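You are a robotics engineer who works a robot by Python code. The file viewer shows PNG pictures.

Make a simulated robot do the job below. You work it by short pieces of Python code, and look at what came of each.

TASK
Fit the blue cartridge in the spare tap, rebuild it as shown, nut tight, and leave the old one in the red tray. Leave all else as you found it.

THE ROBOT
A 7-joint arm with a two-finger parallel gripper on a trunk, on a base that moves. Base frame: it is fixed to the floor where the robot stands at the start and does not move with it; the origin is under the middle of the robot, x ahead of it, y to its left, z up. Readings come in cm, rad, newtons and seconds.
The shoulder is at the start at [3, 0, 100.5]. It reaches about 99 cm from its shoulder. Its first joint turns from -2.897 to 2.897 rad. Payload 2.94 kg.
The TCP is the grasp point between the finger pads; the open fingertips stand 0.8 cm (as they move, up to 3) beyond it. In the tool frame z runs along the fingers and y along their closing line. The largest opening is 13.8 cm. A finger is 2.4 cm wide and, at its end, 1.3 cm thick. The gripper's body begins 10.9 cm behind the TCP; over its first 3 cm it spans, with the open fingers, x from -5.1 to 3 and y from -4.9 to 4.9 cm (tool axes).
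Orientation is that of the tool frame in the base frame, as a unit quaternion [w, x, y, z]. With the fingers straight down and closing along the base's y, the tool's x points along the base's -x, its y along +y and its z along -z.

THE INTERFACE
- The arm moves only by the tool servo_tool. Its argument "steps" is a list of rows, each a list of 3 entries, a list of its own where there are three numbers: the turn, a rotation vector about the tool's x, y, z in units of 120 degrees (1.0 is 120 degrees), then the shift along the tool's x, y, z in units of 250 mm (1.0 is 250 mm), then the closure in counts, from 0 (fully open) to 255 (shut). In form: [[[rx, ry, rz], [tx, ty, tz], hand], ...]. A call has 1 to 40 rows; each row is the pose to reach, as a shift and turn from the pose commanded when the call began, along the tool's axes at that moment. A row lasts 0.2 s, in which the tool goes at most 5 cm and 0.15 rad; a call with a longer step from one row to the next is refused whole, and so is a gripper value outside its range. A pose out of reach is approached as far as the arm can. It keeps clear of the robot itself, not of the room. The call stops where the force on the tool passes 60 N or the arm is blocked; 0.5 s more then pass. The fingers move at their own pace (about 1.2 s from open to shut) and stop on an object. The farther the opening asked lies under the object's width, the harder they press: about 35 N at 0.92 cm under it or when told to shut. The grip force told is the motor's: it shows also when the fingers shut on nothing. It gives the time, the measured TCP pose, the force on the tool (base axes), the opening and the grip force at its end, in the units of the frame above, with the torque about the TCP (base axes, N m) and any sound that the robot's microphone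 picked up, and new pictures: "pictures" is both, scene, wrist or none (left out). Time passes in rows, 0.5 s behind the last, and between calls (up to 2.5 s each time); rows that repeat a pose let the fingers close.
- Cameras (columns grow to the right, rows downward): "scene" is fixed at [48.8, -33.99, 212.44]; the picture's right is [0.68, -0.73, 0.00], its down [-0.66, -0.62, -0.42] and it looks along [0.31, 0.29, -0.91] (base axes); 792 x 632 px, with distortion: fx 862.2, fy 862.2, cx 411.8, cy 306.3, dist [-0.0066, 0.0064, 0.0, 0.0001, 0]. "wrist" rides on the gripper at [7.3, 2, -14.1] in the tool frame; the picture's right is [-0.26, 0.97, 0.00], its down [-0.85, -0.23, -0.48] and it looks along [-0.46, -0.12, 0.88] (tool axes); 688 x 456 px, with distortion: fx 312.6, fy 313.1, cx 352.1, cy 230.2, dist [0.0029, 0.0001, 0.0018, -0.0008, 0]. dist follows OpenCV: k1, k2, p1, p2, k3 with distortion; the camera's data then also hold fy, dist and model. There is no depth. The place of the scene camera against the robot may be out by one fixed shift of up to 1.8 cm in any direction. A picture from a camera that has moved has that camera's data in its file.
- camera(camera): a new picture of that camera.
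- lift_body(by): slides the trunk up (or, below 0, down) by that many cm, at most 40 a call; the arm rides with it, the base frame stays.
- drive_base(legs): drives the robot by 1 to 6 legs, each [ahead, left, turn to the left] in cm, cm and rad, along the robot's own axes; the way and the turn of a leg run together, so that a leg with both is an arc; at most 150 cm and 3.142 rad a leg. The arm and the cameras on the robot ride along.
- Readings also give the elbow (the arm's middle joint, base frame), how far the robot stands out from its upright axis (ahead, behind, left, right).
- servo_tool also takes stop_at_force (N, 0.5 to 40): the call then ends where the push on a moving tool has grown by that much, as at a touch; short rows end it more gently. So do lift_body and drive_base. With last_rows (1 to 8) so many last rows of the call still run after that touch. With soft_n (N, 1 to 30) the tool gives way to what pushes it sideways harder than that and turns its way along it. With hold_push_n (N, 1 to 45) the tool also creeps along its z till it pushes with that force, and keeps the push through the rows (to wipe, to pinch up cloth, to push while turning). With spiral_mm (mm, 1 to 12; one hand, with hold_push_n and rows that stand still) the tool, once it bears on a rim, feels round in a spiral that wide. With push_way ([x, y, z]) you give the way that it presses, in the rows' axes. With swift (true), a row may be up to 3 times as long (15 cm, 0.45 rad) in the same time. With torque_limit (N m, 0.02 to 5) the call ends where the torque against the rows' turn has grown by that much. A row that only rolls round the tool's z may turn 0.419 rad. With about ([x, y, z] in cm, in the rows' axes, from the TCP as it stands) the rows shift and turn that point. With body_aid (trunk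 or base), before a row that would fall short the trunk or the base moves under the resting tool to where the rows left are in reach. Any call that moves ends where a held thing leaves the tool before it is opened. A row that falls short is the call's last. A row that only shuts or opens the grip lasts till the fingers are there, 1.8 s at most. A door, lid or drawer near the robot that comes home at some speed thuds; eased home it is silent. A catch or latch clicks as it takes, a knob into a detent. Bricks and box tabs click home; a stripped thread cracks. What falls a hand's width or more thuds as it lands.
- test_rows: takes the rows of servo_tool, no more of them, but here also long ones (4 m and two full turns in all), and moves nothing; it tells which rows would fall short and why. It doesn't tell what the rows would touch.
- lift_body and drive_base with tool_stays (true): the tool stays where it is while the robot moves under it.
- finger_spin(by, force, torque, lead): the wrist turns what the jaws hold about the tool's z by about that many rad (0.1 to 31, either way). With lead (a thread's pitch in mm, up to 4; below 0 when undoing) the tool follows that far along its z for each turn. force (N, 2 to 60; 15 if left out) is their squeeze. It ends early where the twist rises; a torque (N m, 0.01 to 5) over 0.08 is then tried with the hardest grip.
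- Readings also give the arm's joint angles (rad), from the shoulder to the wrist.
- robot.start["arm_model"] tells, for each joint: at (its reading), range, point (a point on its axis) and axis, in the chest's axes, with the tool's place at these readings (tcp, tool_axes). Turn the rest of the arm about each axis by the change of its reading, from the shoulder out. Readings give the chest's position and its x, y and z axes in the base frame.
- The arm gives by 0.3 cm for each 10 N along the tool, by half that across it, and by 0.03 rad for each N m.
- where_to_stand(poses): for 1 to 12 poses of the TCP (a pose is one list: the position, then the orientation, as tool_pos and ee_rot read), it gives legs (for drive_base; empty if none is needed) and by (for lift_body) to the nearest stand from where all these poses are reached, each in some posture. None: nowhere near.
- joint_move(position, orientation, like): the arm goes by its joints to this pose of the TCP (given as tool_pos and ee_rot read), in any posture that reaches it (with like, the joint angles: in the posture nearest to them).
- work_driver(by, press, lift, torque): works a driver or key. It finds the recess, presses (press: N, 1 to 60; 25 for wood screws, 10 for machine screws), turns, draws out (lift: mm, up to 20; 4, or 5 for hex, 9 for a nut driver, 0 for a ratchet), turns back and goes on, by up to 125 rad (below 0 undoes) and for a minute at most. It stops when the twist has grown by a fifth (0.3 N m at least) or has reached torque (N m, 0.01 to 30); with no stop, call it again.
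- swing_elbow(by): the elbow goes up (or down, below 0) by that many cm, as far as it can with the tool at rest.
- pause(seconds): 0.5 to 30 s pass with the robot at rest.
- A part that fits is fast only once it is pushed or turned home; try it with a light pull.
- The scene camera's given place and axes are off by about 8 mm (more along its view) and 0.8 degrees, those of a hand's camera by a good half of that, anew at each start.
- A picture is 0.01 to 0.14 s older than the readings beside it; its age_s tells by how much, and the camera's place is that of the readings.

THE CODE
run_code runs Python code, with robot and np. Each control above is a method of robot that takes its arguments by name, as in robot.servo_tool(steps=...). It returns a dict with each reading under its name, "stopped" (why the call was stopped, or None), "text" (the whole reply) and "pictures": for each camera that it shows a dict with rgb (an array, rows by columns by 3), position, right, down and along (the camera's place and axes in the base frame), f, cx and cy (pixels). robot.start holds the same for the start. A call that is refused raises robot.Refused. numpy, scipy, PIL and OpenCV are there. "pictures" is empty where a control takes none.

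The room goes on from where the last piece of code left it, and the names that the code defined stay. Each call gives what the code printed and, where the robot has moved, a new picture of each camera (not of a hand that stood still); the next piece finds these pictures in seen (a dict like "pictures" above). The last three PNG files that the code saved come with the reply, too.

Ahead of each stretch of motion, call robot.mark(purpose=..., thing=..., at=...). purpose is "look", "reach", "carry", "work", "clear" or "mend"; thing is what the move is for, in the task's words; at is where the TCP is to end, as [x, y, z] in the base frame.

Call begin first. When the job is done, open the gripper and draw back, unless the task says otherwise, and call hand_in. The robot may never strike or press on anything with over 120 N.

Request:
begin()

```text
The code runs in /workdir/runs/start0.
clock: 0.0
tool_pos: [40.12, 16.28, 113.45]
ee_rot: [0.0, -0.001, 1.0, 0.0]
wrist_force: [0.0, -0.5, 0.4]
moment: [0.02, -0.01, 0.01]
gripper_width: 13.79
gripper_force: 0.0
joint angles: [-0.353, 0.061, 0.068, 1.48, -0.003, 1.6, 0.421]
elbow: [8.2, 2.64, 136.21]
trunk travel left (down, up): [-22.5, 22.9]
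robot x, y, heading: [0.22, 0.08, 0.0]
stands out: [45.1, 28.3, 28.3, 28.3]
chest position: [0.06, 0.1, 100.49]
chest axes: [[1.0, 0.0, 0.0], [0.0, 1.0, 0.0], [0.0, 0.0, 1.0]]
at 0 s; pictures: scene, wrist
```

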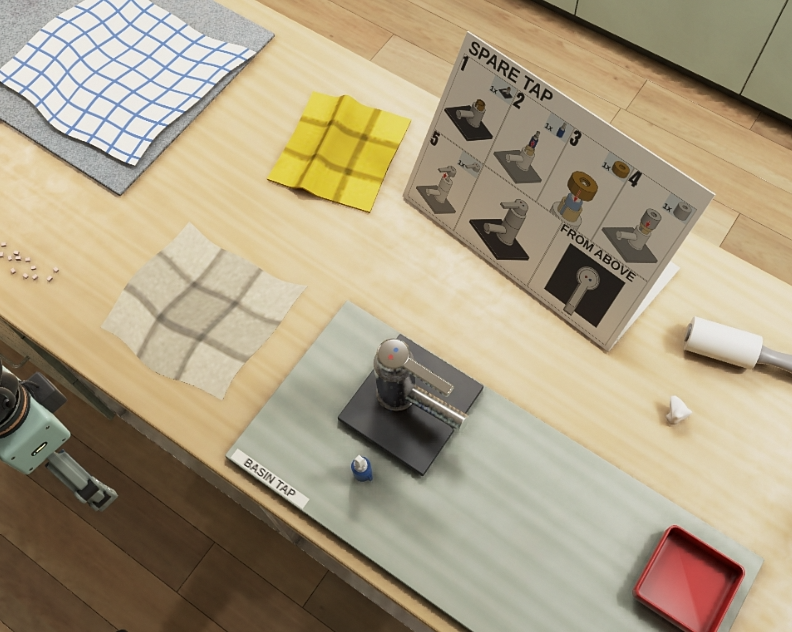

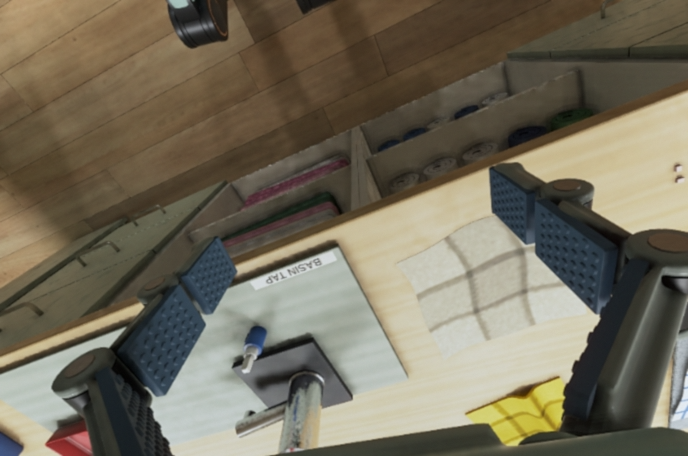

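```python
from PIL import Image
import cv2, json
s=robot.start
print(s.keys())
for k,v in s['pictures'].items():
    print(k,{a:(b if a!='rgb' else b.shape) for a,b in v.items()})
print(s['arm_model'])
def crop(rgb,box,sc,name):
    im=Image.fromarray(rgb).crop(box)
    im=im.resize((int(im.width*sc),int(im.height*sc)),Image.LANCZOS); im.save(name)
sc=s['pictures']['scene']['rgb']
crop(sc,(395,20,725,360),4,'a.png')
crop(sc,(320,320,500,500),6,'b.png')
crop(s['pictures']['wrist']['rgb'],(200,300,380,456),6,'c.png')
```

```text
dict_keys(['stopped', 'text', 'clock', 'tool_pos', 'ee_rot', 'wrist_force', 'moment', 'gripper_width', 'gripper_force', 'joint angles', 'elbow', 'trunk travel left (down, up)', 'robot x, y, heading', 'stands out', 'chest position', 'chest axes', 'pictures', 'arm_model'])
scene {'position': array([ 48.8 , -33.99, 212.44]), 'right': array([ 0.682 , -0.7314,  0.    ]), 'down': array([-0.664 , -0.6191, -0.4193]), 'along': array([ 0.3066,  0.2859, -0.9079]), 'f': 862.2, 'cx': 411.8, 'cy': 306.3, 'fy': 862.2, 'dist': array([-0.0066,  0.0064,  0.    ,  0.0001,  0.    ]), 'model': 'radial', 'age_s': 0.063, 'rgb': (632, 792, 3)}
wrist {'position': array([ 32.84,  18.29, 127.59]), 'right': array([2.602e-01, 9.656e-01, 2.000e-04]), 'down': array([ 0.8491, -0.2289,  0.4761]), 'along': array([ 0.4597, -0.1236, -0.8794]), 'f': 312.6, 'cx': 352.1, 'cy': 230.2, 'fy': 313.1, 'dist': array([ 0.0029,  0.0001,  0.0018, -0.0008,  0.    ]), 'model': 'radial', 'age_s': 0.039, 'rgb': (456, 688, 3)}
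{'at': [-0.35221, 0.06109, 0.06842, 1.47969, -0.00436, 1.60047, 0.4201], 'range': [[-2.86234, 2.86234], [-1.46608, 2.05949], [-2.56563, 2.56563], [0.03491, 2.56563], [-2.86234, 2.86234], [-2.00713, 2.00713], [-3.00197, 3.00197]], 'point': [[3.0, 0.0, -14.0], [3.0, 0.0, 0.0], [3.62, 0.23, 10.78], [8.18, 2.15, 35.72], [18.31, 6.67, 39.48], [40.03, 16.38, 40.2], [40.03, 16.38, 33.2]], 'axis': [[0.0, 0.0, -1.0], [-0.345, 0.9386, 0.0], [0.0573, 0.021, 0.9981], [-0.4083, 0.9128, 0.0042], [0.9125, 0.408, 0.0301], [-0.4082, 0.9129, -0.0002], [0.0006, 0.0001, -1.0]], 'slides': [False, False, False, False, False, False, False], 'tcp': [40.04, 16.38, 13.0], 'tool_axes': [[-1.0, -0.0004, -0.0006], [-0.0004, 1.0, 0.0001], [0.0006, 0.0001, -1.0]]}
at 0 s; pictures: a.png, b.png, c.png
```

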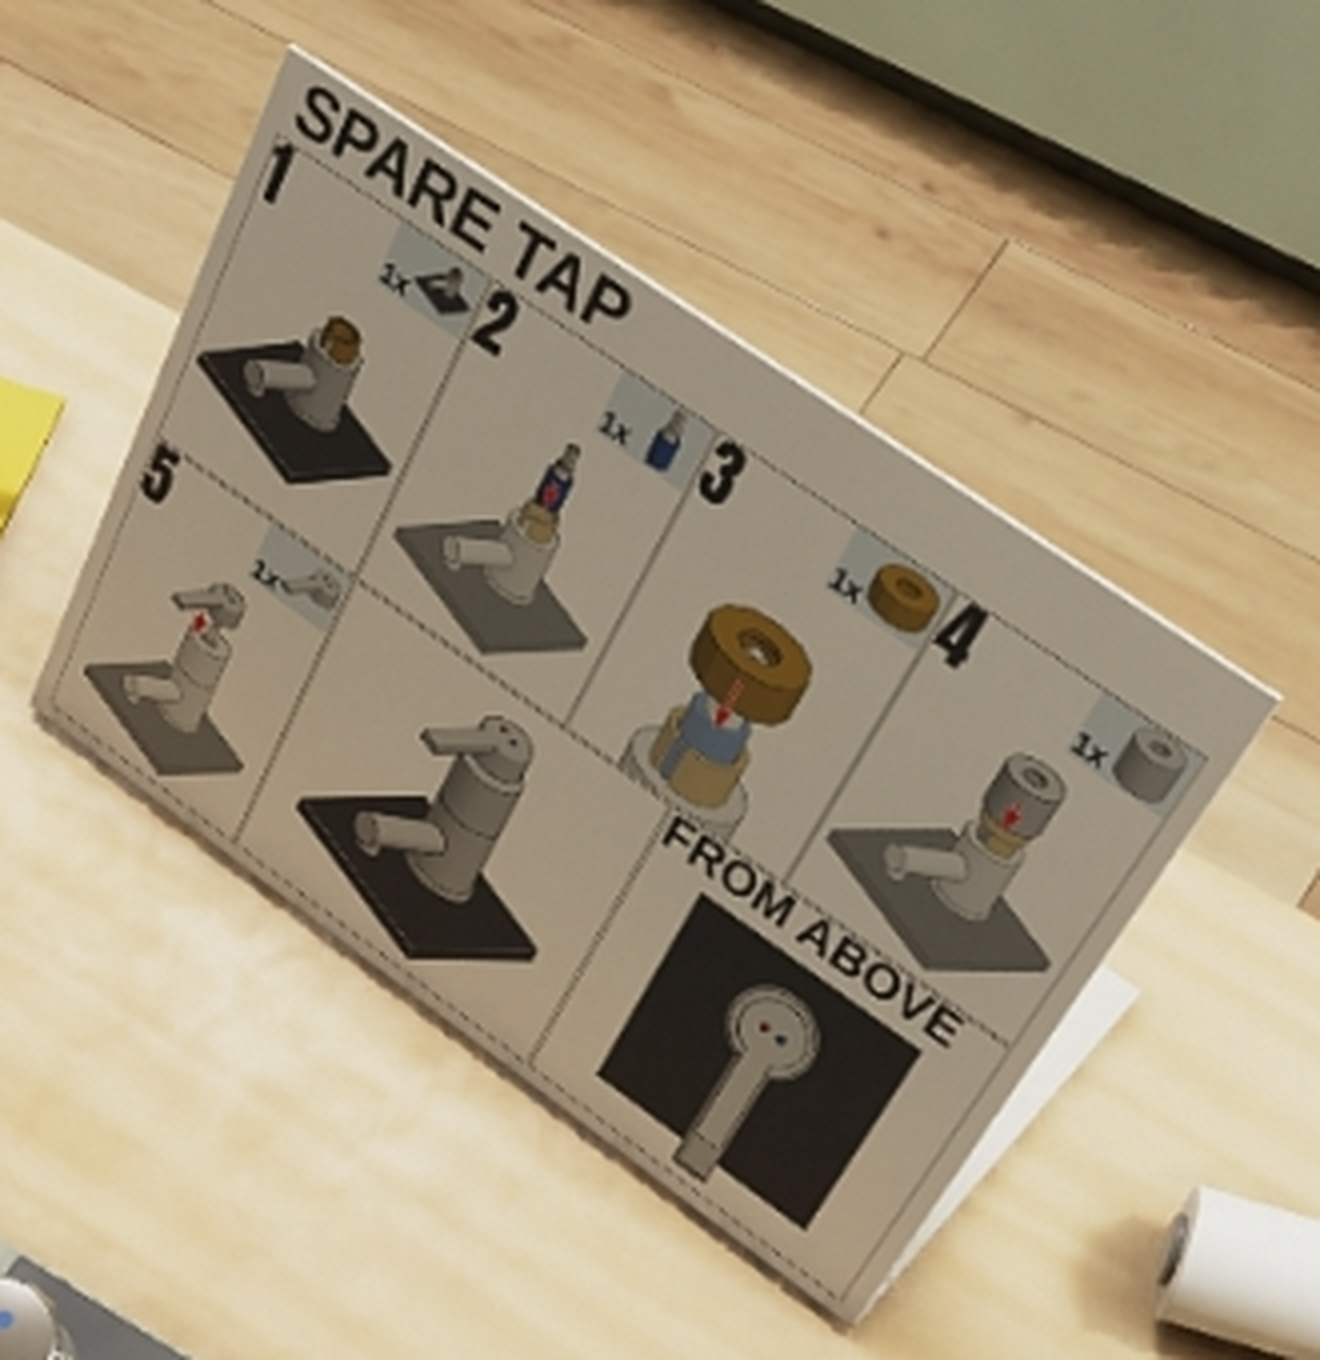

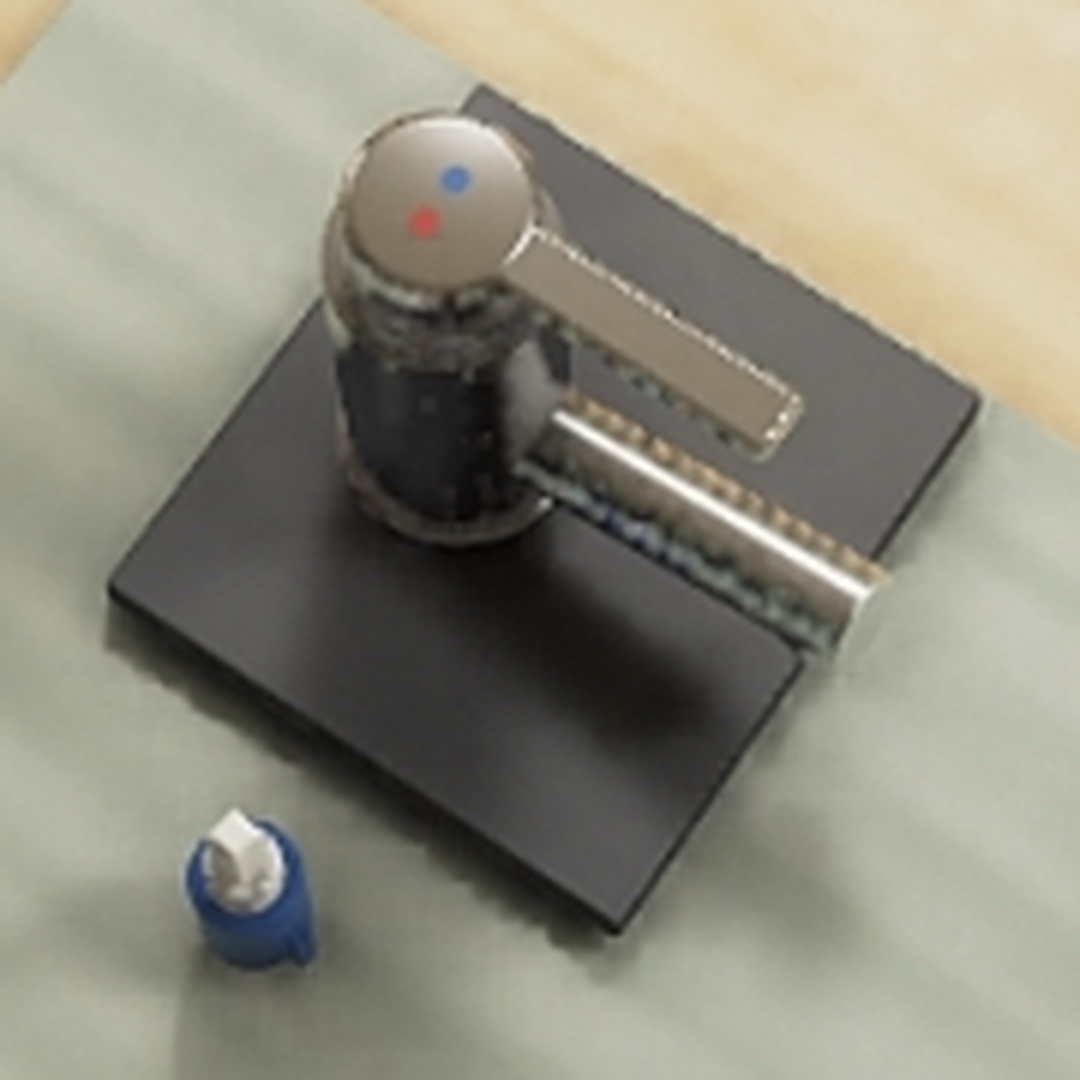

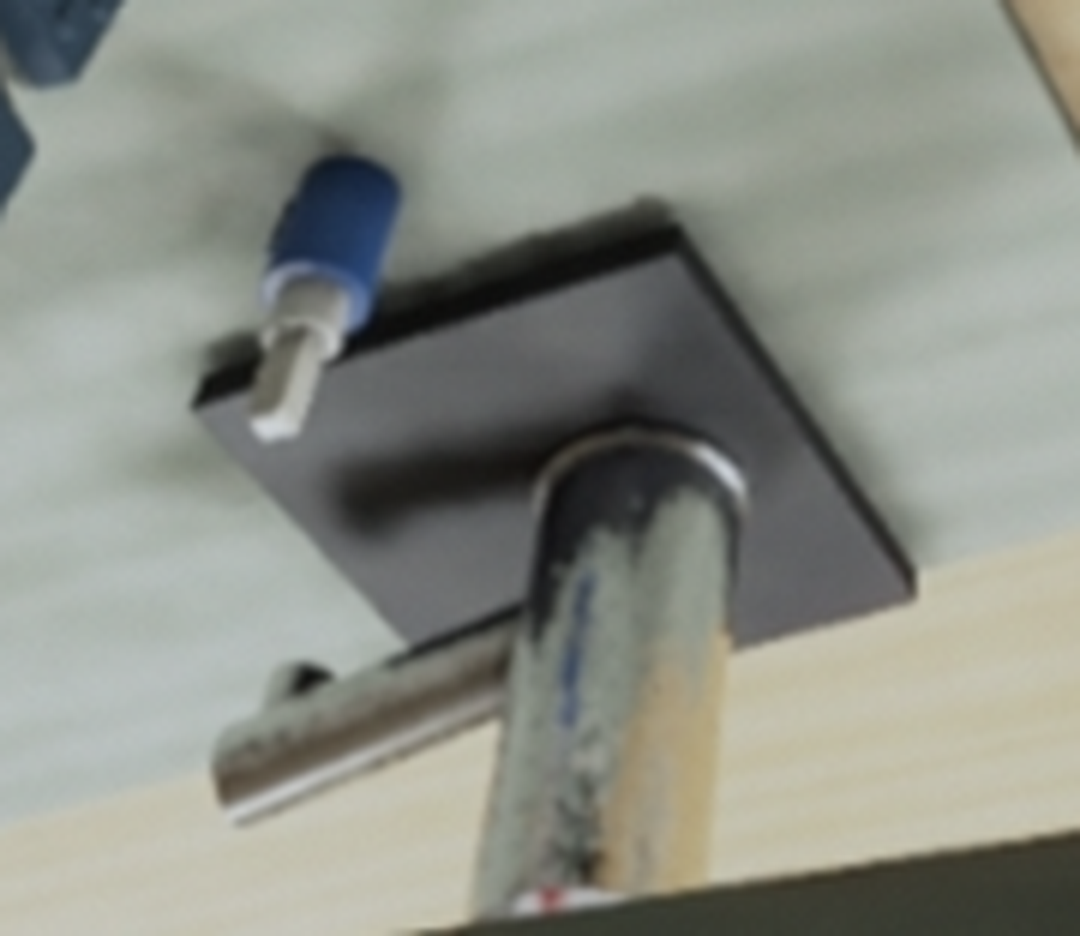

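```python
from scipy.spatial.transform import Rotation as Rot
np.set_printoptions(precision=2,suppress=True,linewidth=150)
def ray(cam,u,v):
    K=np.array([[cam['f'],0,cam['cx']],[0,cam.get('fy',cam['f']),cam['cy']],[0,0,1.]])
    p=cv2.undistortPoints(np.array([[[u,v]]],float),K,np.array(cam['dist'],float))[0,0]
    d=cam['right']*p[0]+cam['down']*p[1]+cam['along']
    return np.array(cam['position'],float),d/np.linalg.norm(d)
def onz(cam,u,v,z):
    o,d=ray(cam,u,v); return o+d*(z-o[2])/d[2]
def proj(cam,P):
    P=np.atleast_2d(np.array(P,float))-cam['position']
    X=np.stack([P@cam['right'],P@cam['down'],P@cam['along']],1)
    K=np.array([[cam['f'],0,cam['cx']],[0,cam.get('fy',cam['f']),cam['cy']],[0,0,1.]])
    return cv2.projectPoints(X,np.zeros(3),np.zeros(3),K,np.array(cam['dist'],float))[0][:,0]
def tri(*obs):
    A=np.zeros((3,3));b=np.zeros(3);R=[]
    for c,u,v in obs:
        o,d=ray(c,u,v);M=np.eye(3)-np.outer(d,d);A+=M;b+=M@o;R.append((o,M))
    P=np.linalg.solve(A,b)
    return P,np.array([np.linalg.norm(M@(P-o)) for o,M in R])
S0=s['pictures']['scene'];W0=s['pictures']['wrist']
def cb(x,y): return (320+x/6-.5,320+y/6-.5)
def cc(x,y): return (200+x/6-.5,300+y/6-.5)
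for n,a,b in [('plL',(108,585),(682,248)),('plB',(620,925),(192,405)),('plT',(480,85),(915,595)),('stem',(228,828),(275,428)),('red',(425,222),(550,897)),('spout',(860,612),(228,800))]:
    print(n,*tri((S0,*cb(*a)),(W0,*cc(*b))))
print('mat',*tri((S0,226,457),(W0,338,247)))
print('mat2',*tri((S0,346,301),(W0,408,377)))
crop(W0['rgb'],(0,230,344,456),3.5,'a.png')
crop(sc,(600,490,792,632),5,'b.png')
crop(sc,(345,445,380,490),24,'c.png')
```

```text
plL [69.99  0.87 90.43] [0.84 0.84]
plB [ 72.13 -14.41  90.85] [0.54 0.54]
plT [85.67  3.28 90.94] [0.85 0.85]
stem [66.54 -7.31 97.14] [0.61 0.61]
red [ 78.11  -2.72 102.91] [0.26 0.26]
spout [ 79.97 -14.54  97.56] [0.53 0.53]
mat [55.    9.34 87.83] [0.97 0.97]
mat2 [84.49 14.06 89.3 ] [1.06 1.06]
at 0 s; pictures: a.png, b.png, c.png
```

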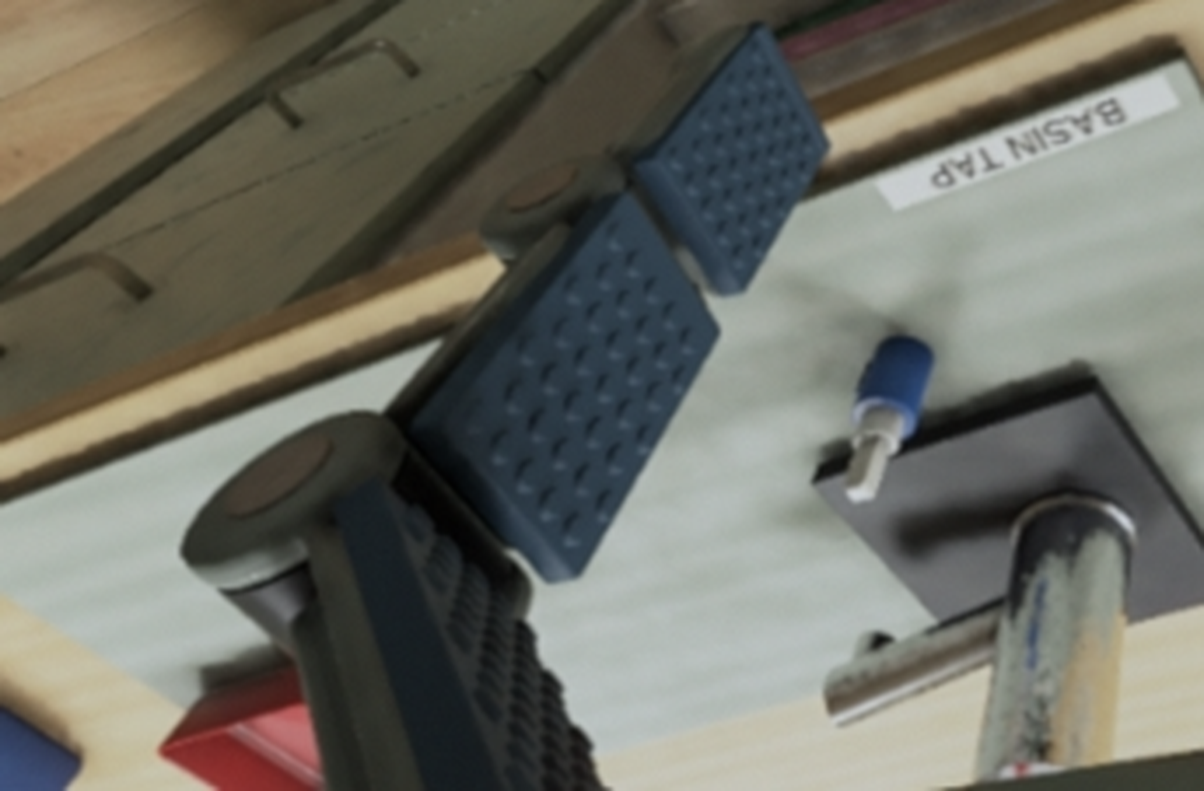

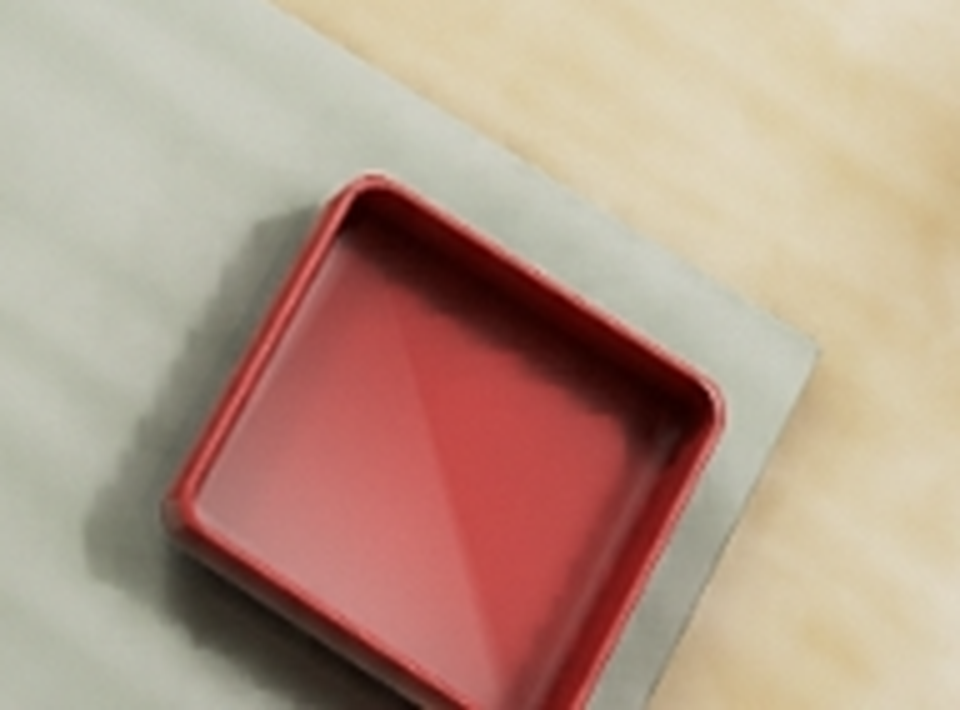

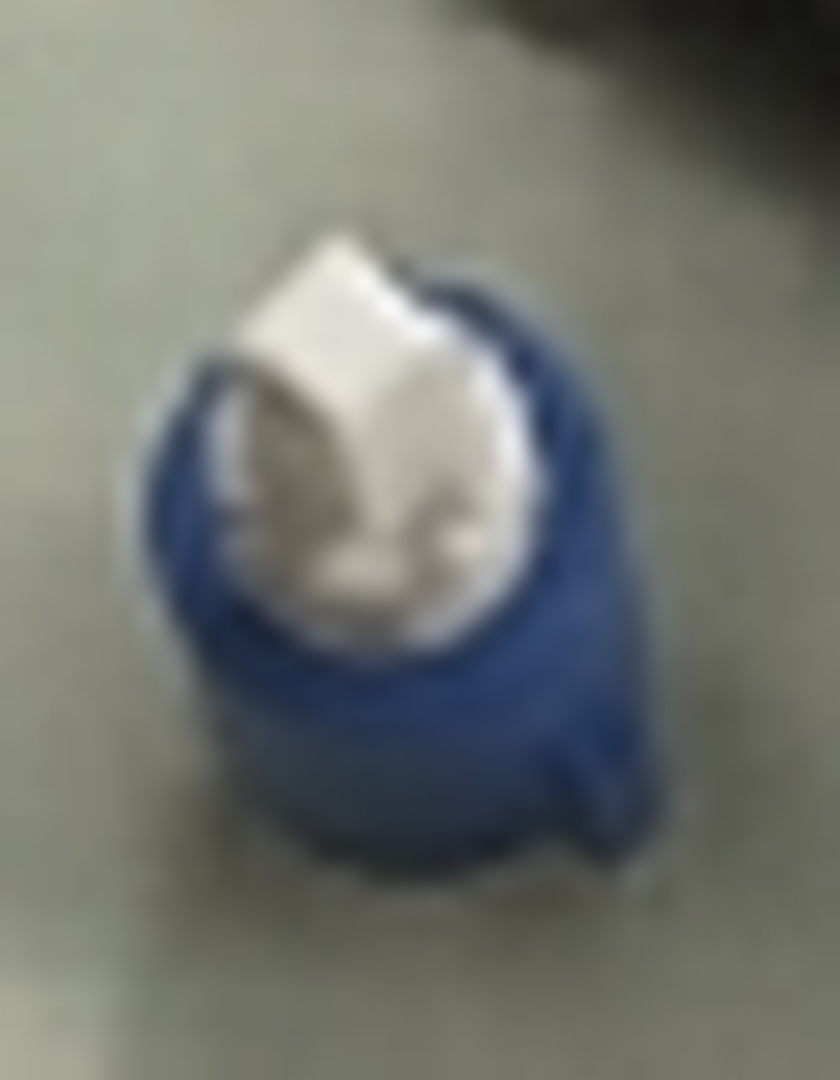

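```python
for n,(u,v,z) in dict(trayc=(690,582,91),tr1=(674,525,92.5),tr2=(745,570,92.5),tr3=(633,593,92.5),matA=(226,457,89.5),matB=(346,301,89.5),matC=(763,560,89.5),matD=(470,631,89.5),edge1=(0,318,89),edge2=(440,631,89),cardL=(403,197,89),cardR=(608,351,89),lev0=(*cb(440,200),103),lev1=(*cb(785,425),103)).items():
    print(n,onz(S0,u,v,z))
for u,v,z in [(230,181,0),(505,60,0),(0,355,89),(688,85,89),(340,222,89)]: print(onz(W0,u,v,z))
def Rdown(yaw):
    # yaw 0: tool x = -X, y=+Y ; yaw about base z
    return Rot.from_euler('z',yaw).as_matrix()@np.diag([-1.,1,-1])
def quat(R):
    q=Rot.from_matrix(R).as_quat(); return [q[3],q[0],q[1],q[2]]
def qR(q): return Rot.from_quat([q[1],q[2],q[3],q[0]]).as_matrix()
q=quat(Rdown(np.radians(98)))
poses=[[78.5,-2.5,z]+q for z in (97,116)]+[[80,-53,z]+q for z in (94,110)]+[[68,-28,91]+q,[66.5,-7.3,92]+q]
print(robot.where_to_stand(poses=poses))
```

```text
trayc [ 85.43 -51.29  91.  ]
tr1 [ 89.66 -45.09  92.5 ]
tr2 [ 91.29 -55.59  92.5 ]
tr3 [ 78.65 -46.35  92.5 ]
matA [54.24  8.02 89.5 ]
matB [83.92 12.93 89.5 ]
matC [ 95.18 -57.2   89.5 ]
matD [ 60.61 -33.63  89.5 ]
edge1 [44.94 50.76 89.  ]
edge2 [ 57.91 -30.67  89.  ]
cardL [104.23  19.71  89.  ]
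cardR [105.55 -22.4   89.  ]
lev0 [ 78.88  -2.4  103.  ]
lev1 [ 80.22 -11.74 103.  ]
[ 62.86 -43.79   0.  ]
[46.77 71.44  0.  ]
[ 60.87 -53.72  89.  ]
[44.89 54.07 89.  ]
[51.33 11.58 89.  ]
{'stopped': None, 'text': 'legs: [[22.5, -22.5, 0.0]]\nby: 20.0', 'legs': [[22.5, -22.5, 0.0]], 'by': 20.0, 'pictures': {}}
at 0 s; pictures: scene, wrist
```

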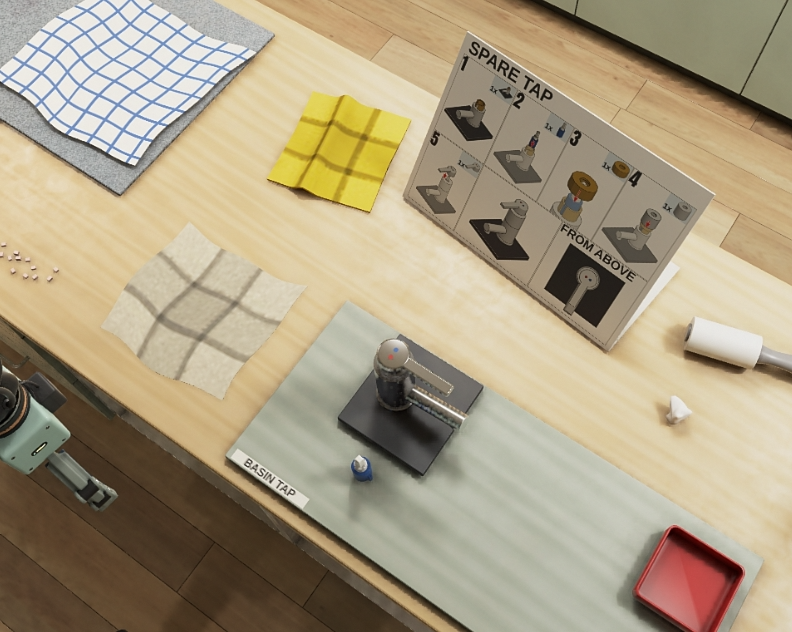

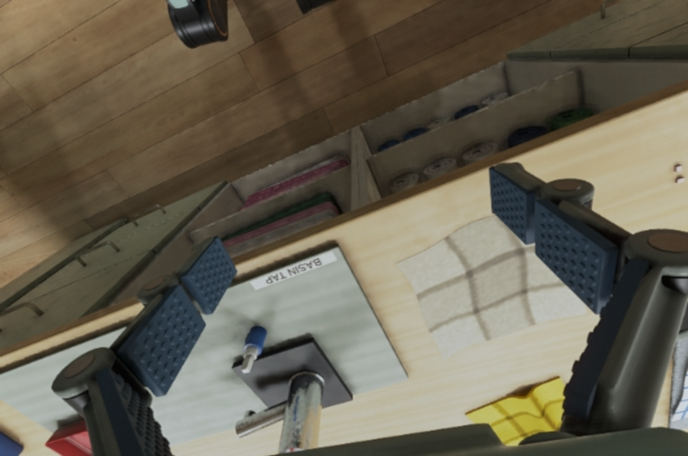

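```python
LOG=[]
def show(r):
    global last
    last=r
    print({k:r[k] for k in ('stopped','tool_pos','ee_rot','wrist_force','moment','gripper_width','gripper_force','joint angles') if k in r})
    t=r['text']
    print('   ',' | '.join(l for l in t.split('\n') if not l.startswith(('clock','tool_pos','ee_rot','wrist_force:','moment:','gripper_','joint angles','elbow','trunk travel','stands out','chest','robot x'))))
    return r
robot.mark(purpose='reach',thing='spare tap',at=[59.5,-1,131.4])
r=show(robot.lift_body(by=18))
Wa=robot.camera(camera='wrist')['pictures']['wrist']
r=show(robot.drive_base(legs=[[20.4,-25.2,0.157]]))
print(r['text'])
```

```text
{'stopped': None, 'tool_pos': [40.08, 16.38, 131.45], 'ee_rot': [0.0, -0.001, 1.0, 0.0], 'wrist_force': [0.7, 0.0, 0.4], 'moment': [0.05, 0.02, 0.02], 'gripper_width': 13.79, 'gripper_force': 0.0, 'joint angles': [-0.342, 0.061, 0.08, 1.471, -0.005, 1.607, 0.421]}
    
{'stopped': None, 'tool_pos': [59.18, -0.82, 131.48], 'ee_rot': [0.001, -0.081, 0.997, 0.0], 'wrist_force': [0.6, -0.3, -0.2], 'moment': [0.0, -0.01, -0.01], 'gripper_width': 13.79, 'gripper_force': 0.0, 'joint angles': [-0.342, 0.063, 0.08, 1.47, -0.005, 1.609, 0.421]}
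    
clock: 5.6
tool_pos: [59.18, -0.82, 131.48]
ee_rot: [0.001, -0.081, 0.997, 0.0]
wrist_force: [0.6, -0.3, -0.2]
moment: [0.0, -0.01, -0.01]
gripper_width: 13.79
gripper_force: 0.0
joint angles: [-0.342, 0.063, 0.08, 1.47, -0.005, 1.609, 0.421]
elbow: [30.01, -20.13, 154.03]
trunk travel left (down, up): [-40.2, 5.2]
robot x, y, heading: [22.32, -23.48, 0.159]
stands out: [45.1, 28.3, 28.3, 28.3]
chest position: [22.25, -23.36, 118.13]
chest axes: [[0.9871, 0.1599, 0.0001], [-0.1599, 0.9871, -0.0002], [-0.0001, 0.0002, 1.0]]
at 6 s; pictures: scene, wrist
```

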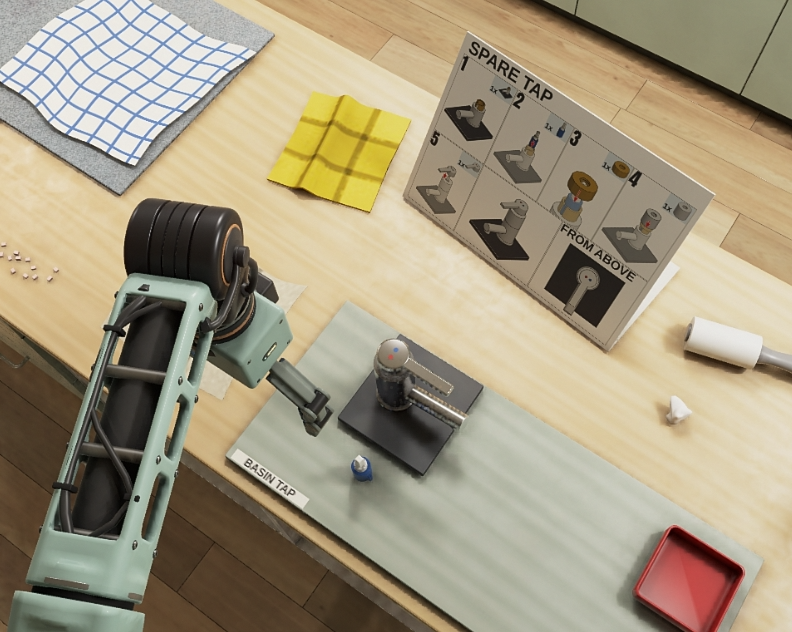

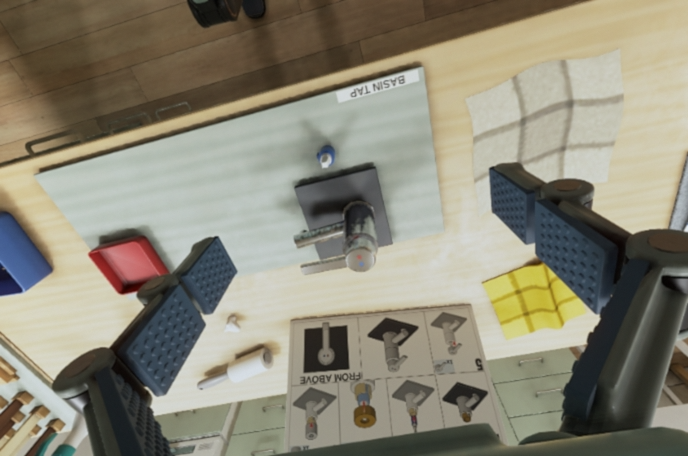

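```python
W1=seen['wrist']
crop(W1['rgb'],(280,135,400,285),7,'a.png')
Image.fromarray(W1['rgb']).crop((280,295,500,456)).rotate(180).resize((1320,966),Image.LANCZOS).save('b.png')
crop(Wa['rgb'],(200,200,400,400),5,'c.png')
```

```text
at 6 s; pictures: a.png, b.png, c.png
```

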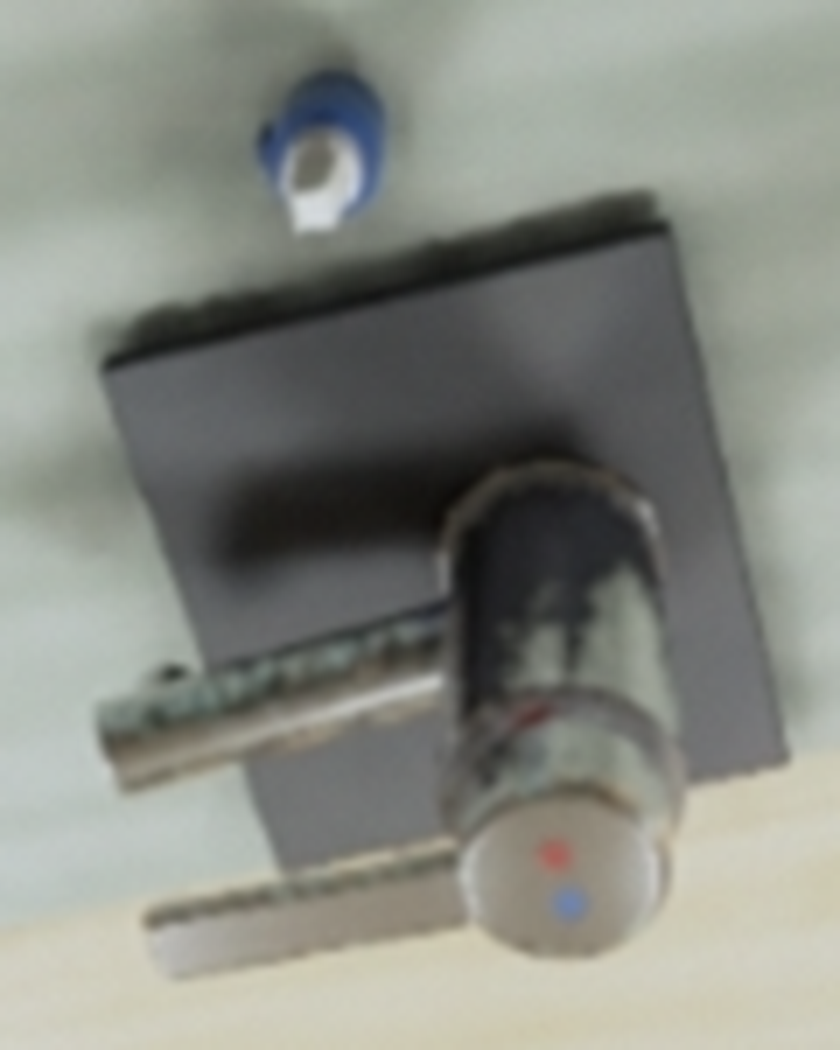

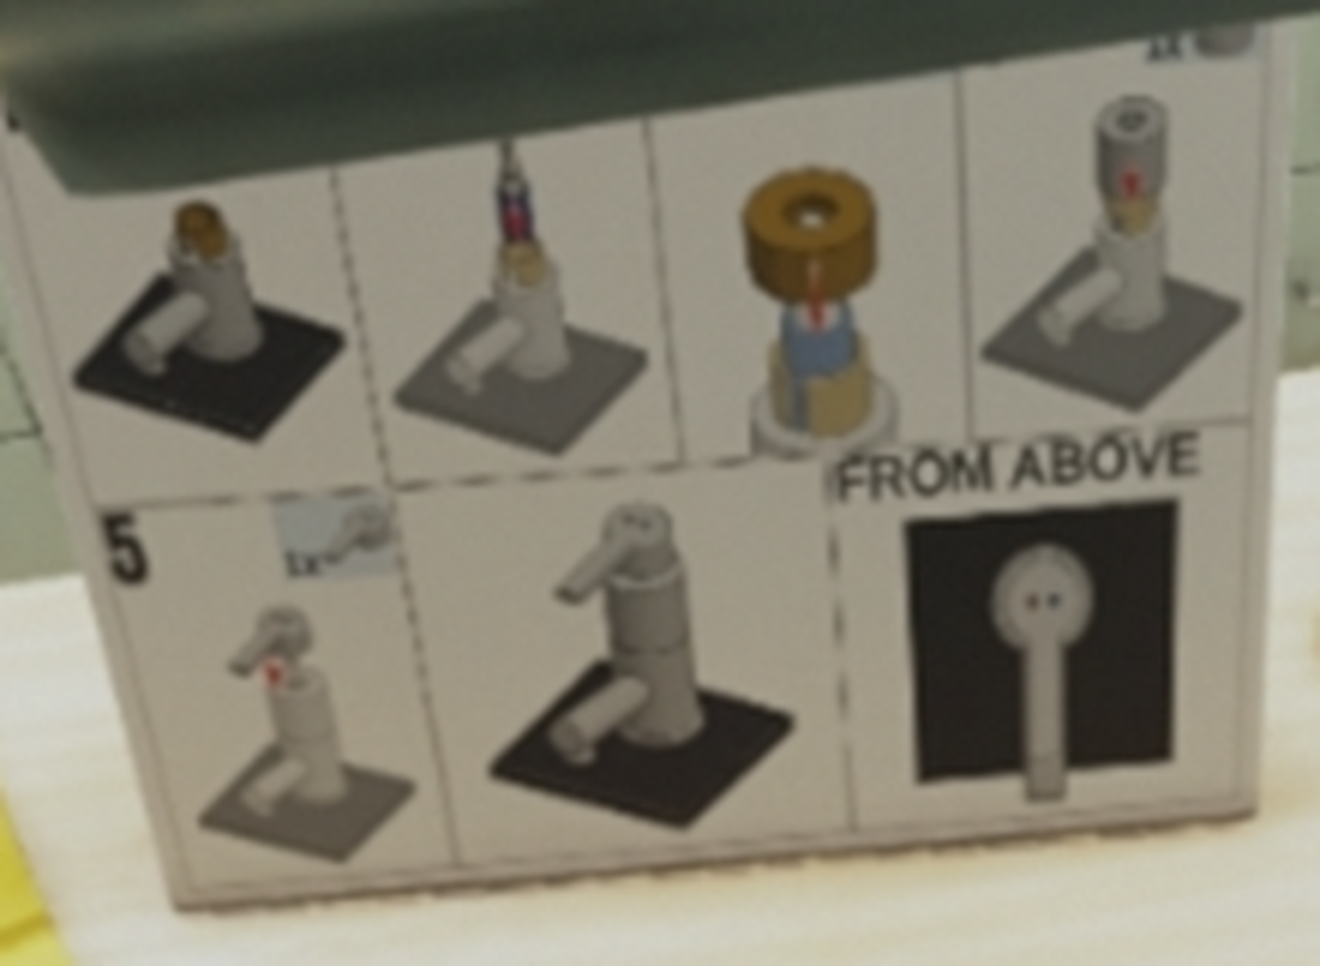

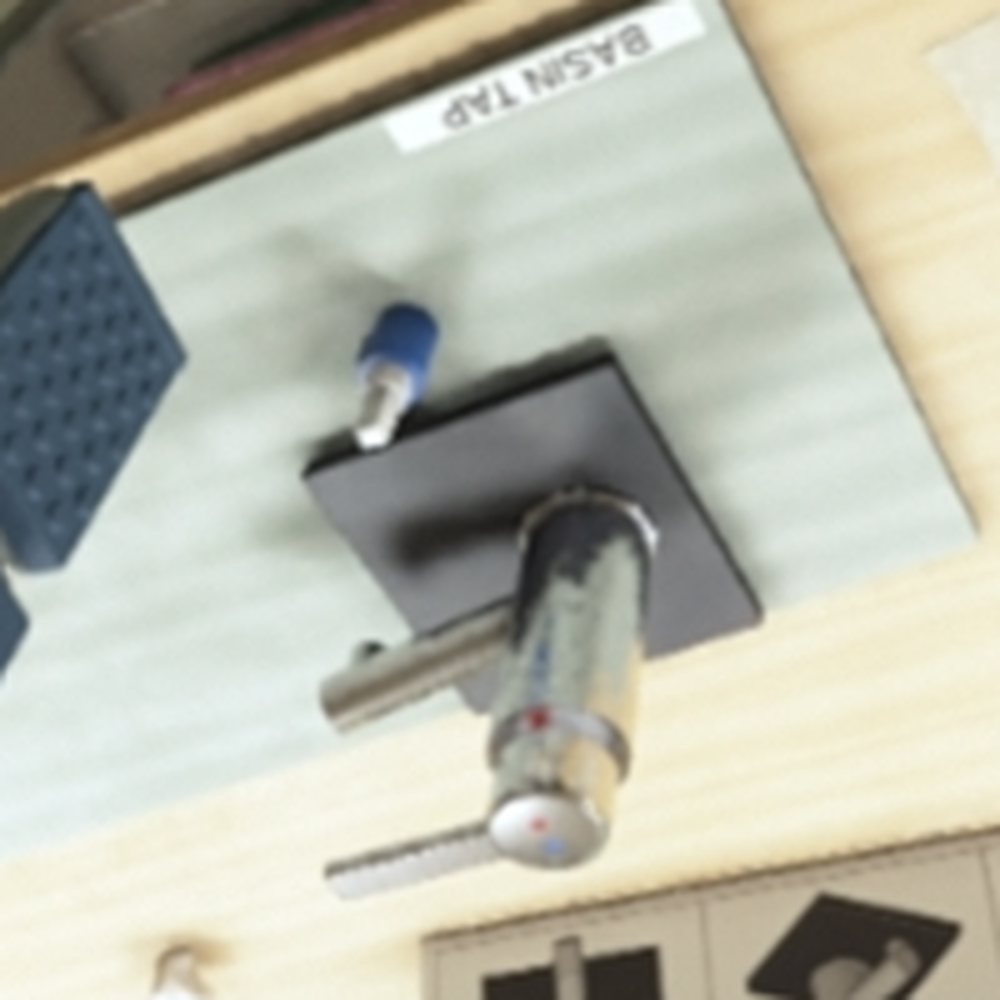

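```python
def mk(ox,oy,k): return lambda x,y:(ox+x/k-.5,oy+y/k-.5)
c1=mk(280,135,7);ca=mk(200,200,5)
OBS={
'plL':[(S0,*cb(108,585)),(W0,*cc(682,248)),(Wa,*ca(615,362)),(W1,*c1(668,233))],
'plB':[(S0,*cb(620,925)),(W0,*cc(192,405)),(Wa,*ca(303,477)),(W1,*c1(103,372))],
'plT':[(S0,*cb(480,85)),(W0,*cc(915,595)),(Wa,*ca(763,618)),(W1,*c1(789,762))],
'stem':[(S0,*cb(228,828)),(W0,*cc(275,428)),(Wa,*ca(372,437)),(W1,*c1(316,213))],
'red':[(S0,*cb(425,222)),(Wa,*ca(540,824)),(W1,*c1(554,855))],
'blue':[(S0,*cb(456,179)),(Wa,*ca(553,846)),(W1,*c1(569,904))],
'levend':[(S0,*cb(782,428)),(Wa,*ca(333,888)),(W1,*c1(155,952))],
}
for k,o in OBS.items(): print(k,*tri(*o),' wrist only',*tri(*o[1:]))
```

```text
plL [69.62  1.44 90.62] [1.26 0.71 0.31 0.95]  wrist only [68.53  2.22 92.55] [0.13 0.04 0.16]
plB [ 71.85 -13.85  90.78] [0.91 0.61 0.28 1.  ]  wrist only [ 70.51 -12.48  92.87] [0.07 0.1  0.1 ]
plT [85.47  3.8  90.93] [1.26 0.65 0.25 0.83]  wrist only [84.08  4.44 92.59] [0.06 0.02 0.04]
stem [66.22 -6.75 97.16] [0.98 0.6  0.22 0.91]  wrist only [65.25 -5.75 98.8 ] [0.09 0.04 0.08]
red [ 77.73  -2.59 106.28] [0.89 0.62 0.7 ]  wrist only [ 76.37  -1.76 108.14] [0.12 0.12]
blue [ 78.89  -2.42 106.41] [0.89 0.58 0.73]  wrist only [ 77.46  -1.59 108.28] [0.07 0.07]
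levend [ 79.69 -11.63 105.76] [0.72 0.6  0.61]  wrist only [ 78.08 -10.4  107.8 ] [0.09 0.09]
at 6 s; pictures: none, as the robot has not moved
```

```python
crop(W1['rgb'],(100,225,250,405),6,'a.png')
crop(W1['rgb'],(475,150,635,330),6,'b.png')
Rt=qR(last['ee_rot']);pt=np.array(last['tool_pos'])
print(Rt.T@(W1['position']-pt), Rt.T@W1['right'],Rt.T@W1['down'],Rt.T@W1['along'])
print(type(last['tool_pos']), last['tool_pos'], repr(last['ee_rot']), [float(x) for x in W1['position']],[float(x) for x in W1['right']])
```

```text
[  7.29   1.8  -14.19] [-0.27  0.96 -0.  ] [-0.85 -0.23 -0.47] [-0.46 -0.12  0.88]
<class 'list'> [59.18, -0.82, 131.48] [0.001, -0.081, 0.997, 0.0] [51.67, -0.22, 145.66] [0.106, 0.9944, 0.0017]
at 6 s; pictures: a.png, b.png
```

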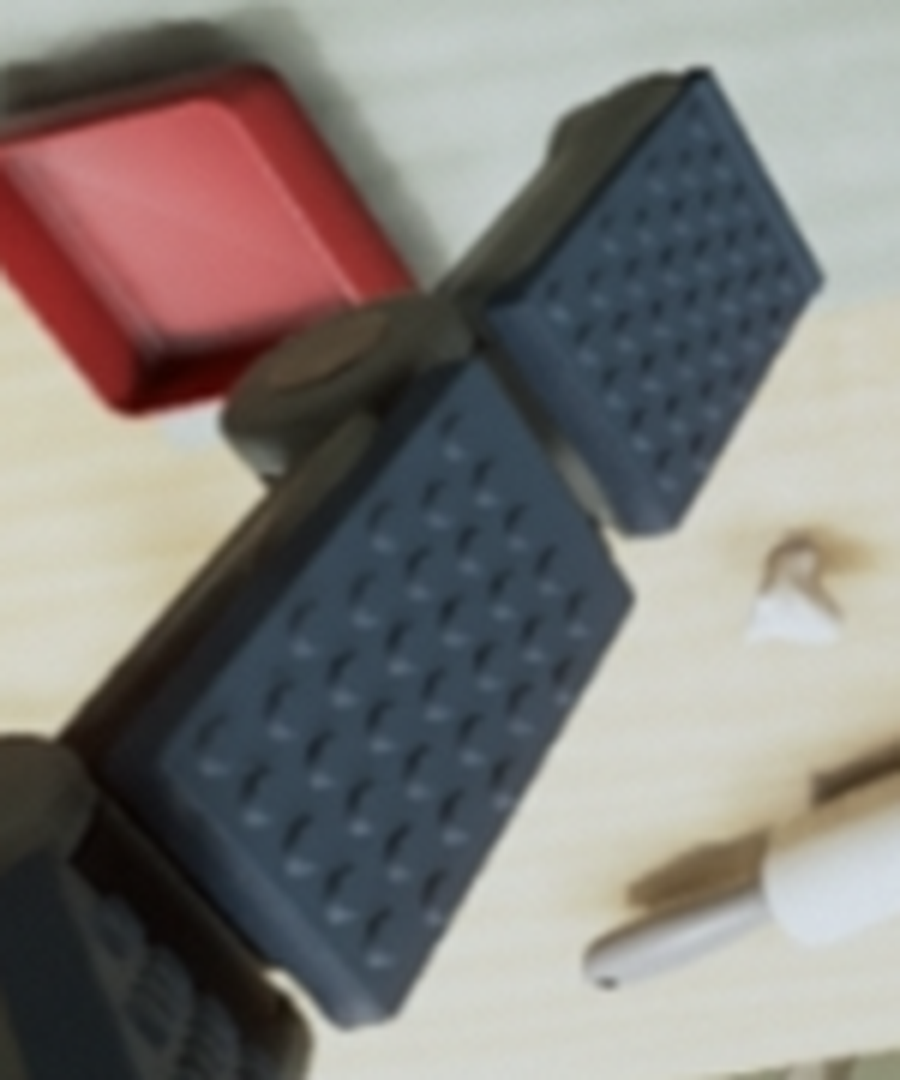

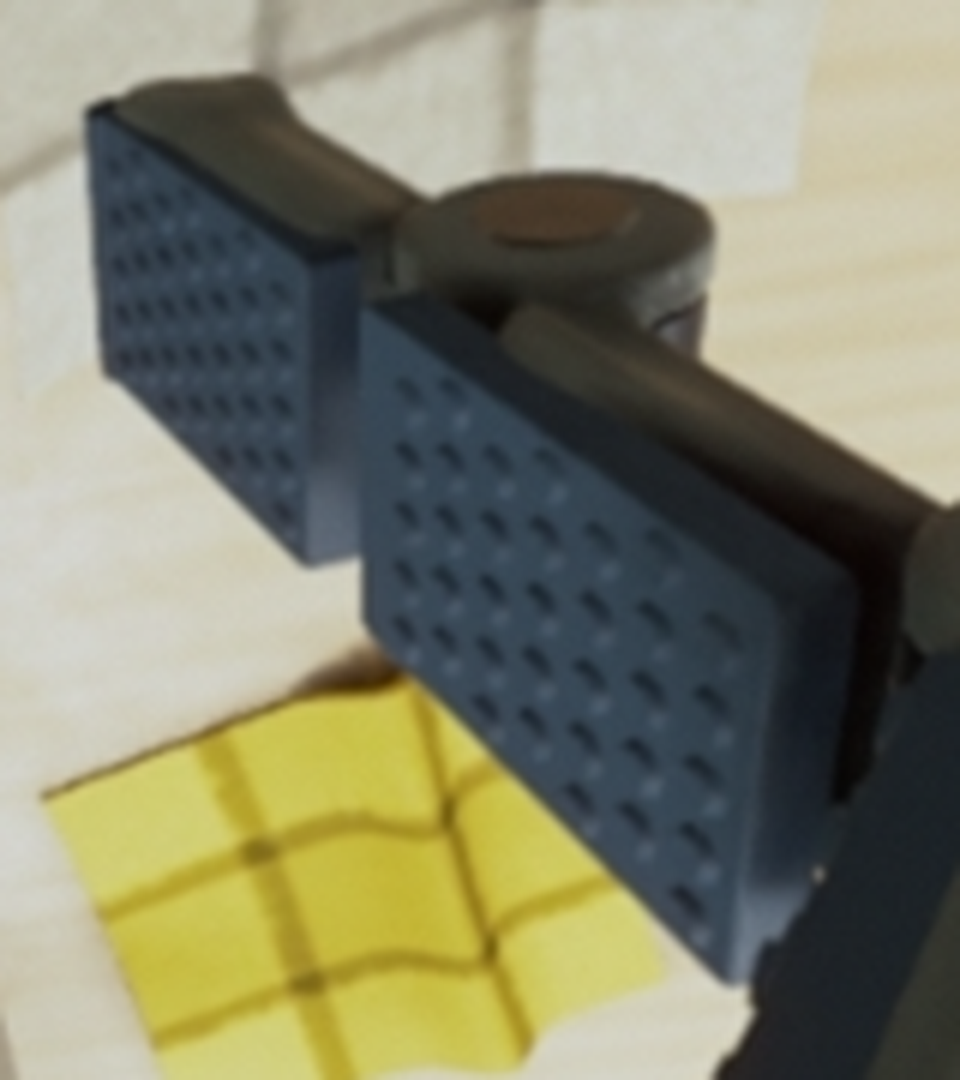

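```python
Rt=qR(s['ee_rot']);pt=np.array(s['tool_pos'])
CT=dict(W0); CT['position']=Rt.T@(W0['position']-pt)
for k in ('right','down','along'): CT[k]=Rt.T@W0[k]
print([CT[k].round(4).tolist() for k in ('position','right','down','along')])
def ony(cam,u,v,y):
    o,d=ray(cam,u,v); return o+d*(y-o[1])/d[1]
fa=mk(100,225,6);fb=mk(475,150,6)
for p in [(712,78),(824,282),(678,528),(522,302),(482,362),(636,598),(395,1016),(163,765)]: print('L',ony(CT,*fa(*p),-6.9))
for p in [(88,118),(104,374),(306,564),(310,265),(365,305),(364,625),(728,984),(778,610)]: print('R',ony(CT,*fb(*p),6.9))
```

```text
[[7.276, 2.0246, -14.14], [-0.2621, 0.9651, -0.0002], [-0.8486, -0.2306, -0.4761], [-0.4595, -0.1245, 0.8794]]
L [ 1.24 -6.9   0.15]
L [-1.03 -6.9   0.15]
L [-0.93 -6.9  -3.18]
L [ 1.37 -6.9  -3.28]
L [ 1.33 -6.9  -3.9 ]
L [-0.9  -6.9  -3.93]
L [-0.85 -6.9  -7.24]
L [ 1.37 -6.9  -7.29]
R [ 1.49  6.9  -0.37]
R [-0.73  6.9  -0.35]
R [-0.51  6.9  -3.7 ]
R [ 1.67  6.9  -3.79]
R [ 1.69  6.9  -4.41]
R [-0.5   6.9  -4.43]
R [-0.37  6.9  -7.65]
R [ 1.73  6.9  -7.66]
at 6 s; pictures: none, as the robot has not moved
```

```python
from scipy.spatial.transform import Slerp
CMD={'p':np.array(last['tool_pos']),'R':qR(last['ee_rot']),'h':0}
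def resync():
    CMD['p']=np.array(last['tool_pos'],float);CMD['R']=qR(last['ee_rot'])
def cnt(w): return int(round(np.clip(255*(1-w/13.8),0,255)))
def rows_for(poses):
    p0,R0=CMD['p'],CMD['R']
    return [[(Rot.from_matrix(R0.T@R).as_rotvec()/np.radians(120)).tolist(),(R0.T@(np.array(p)-p0)/25).tolist(),int(h)] for p,R,h in poses]
def path(pts,R1=None,h1=None,v=3.5,w=0.12,blend=3.0,hspan=(0,1),rspan=(0,1),nmin=1):
    # rounded polyline from the commanded pose, eased at both ends
    P=[CMD['p']]+[np.array(p,float) for p in pts]
    R0=CMD['R'];R1=R0 if R1 is None else R1;h0=CMD['h'];h1=h0 if h1 is None else h1
    D=[P[0]]
    for i in range(1,len(P)-1):
        a,b,c=P[i-1],P[i],P[i+1];la,lc=np.linalg.norm(b-a),np.linalg.norm(c-b)
        r=min(blend,la*(.9 if i==1 else .5),lc*(.9 if i==len(P)-2 else .5))
        s0=b+(a-b)/la*r;s1=b+(c-b)/lc*r
        for t in np.linspace(0,1,12): D.append((1-t)**2*s0+2*t*(1-t)*b+t*t*s1)
    D.append(P[-1]);D=np.array(D)
    L=np.r_[0,np.cumsum(np.linalg.norm(np.diff(D,axis=0),axis=1))]
    rv=Rot.from_matrix(R0.T@R1).as_rotvec();ang=np.linalg.norm(rv)
    n=int(max(nmin,np.ceil(1.25*max(L[-1]/v,ang/w/(rspan[1]-rspan[0])))))
    T=np.linspace(0,1,401);vel=np.minimum(1,np.minimum(T,1-T)/.2+.02);Sx=np.cumsum(vel);Sx=(Sx-Sx[0])/(Sx[-1]-Sx[0])
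    out=[]
    for k in range(1,n+1):
        u=np.interp(k/n,T,Sx)
        p=np.array([np.interp(u*L[-1],L,D[:,j]) for j in range(3)]) if L[-1]>1e-9 else P[-1]
        ur=np.clip((u-rspan[0])/(rspan[1]-rspan[0]),0,1);uh=np.clip((u-hspan[0])/(hspan[1]-hspan[0]),0,1)
        out.append((p,R0@Rot.from_rotvec(rv*ur).as_matrix(),round(h0+(h1-h0)*uh)))
    return out
def run(poses,**kw):
    r=robot.servo_tool(steps=rows_for(poses),**kw)
    show(r)
    CMD['h']=poses[-1][2]
    if r['stopped'] or any(k in kw for k in('hold_push_n','soft_n')): resync()
    else: CMD['p']=np.array(poses[-1][0],float);CMD['R']=poses[-1][1]
    LOG.append(r)
    return r
def go(pts,R1=None,h1=None,v=3.5,w=0.115,blend=3.0,hspan=(0,1),rspan=(0,1),nmin=1,**kw):
    return run(path(pts,R1,h1,v,w,blend,hspan,rspan,nmin),**kw)
def grip(h,**kw): return run([(CMD['p'],CMD['R'],h)],**kw)
CMD['R']=Rdown(0.160)
YAW=np.radians(97.8);RT=Rdown(YAW)
ps=path([[76.9,-1.7,115]],RT,cnt(7.5))
print(len(ps),robot.test_rows(steps=rows_for(ps))['text'])
robot.mark(purpose='reach',thing='tap lever',at=[76.9,-1.7,115])
r=run(ps)
```

```text
17 every row is in reach
{'stopped': None, 'tool_pos': [76.89, -1.81, 115.03], 'ee_rot': [0.003, 0.755, -0.656, 0.0], 'wrist_force': [0.1, 0.1, -0.1], 'moment': [-0.01, 0.02, -0.03], 'gripper_width': 7.57, 'gripper_force': 0.1, 'joint angles': [-0.101, 0.538, 0.199, 1.288, -0.106, 1.33, -1.25]}
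    joints allow a turn about the tool's z of: [4.887, -1.92]
at 10 s; pictures: scene, wrist
```

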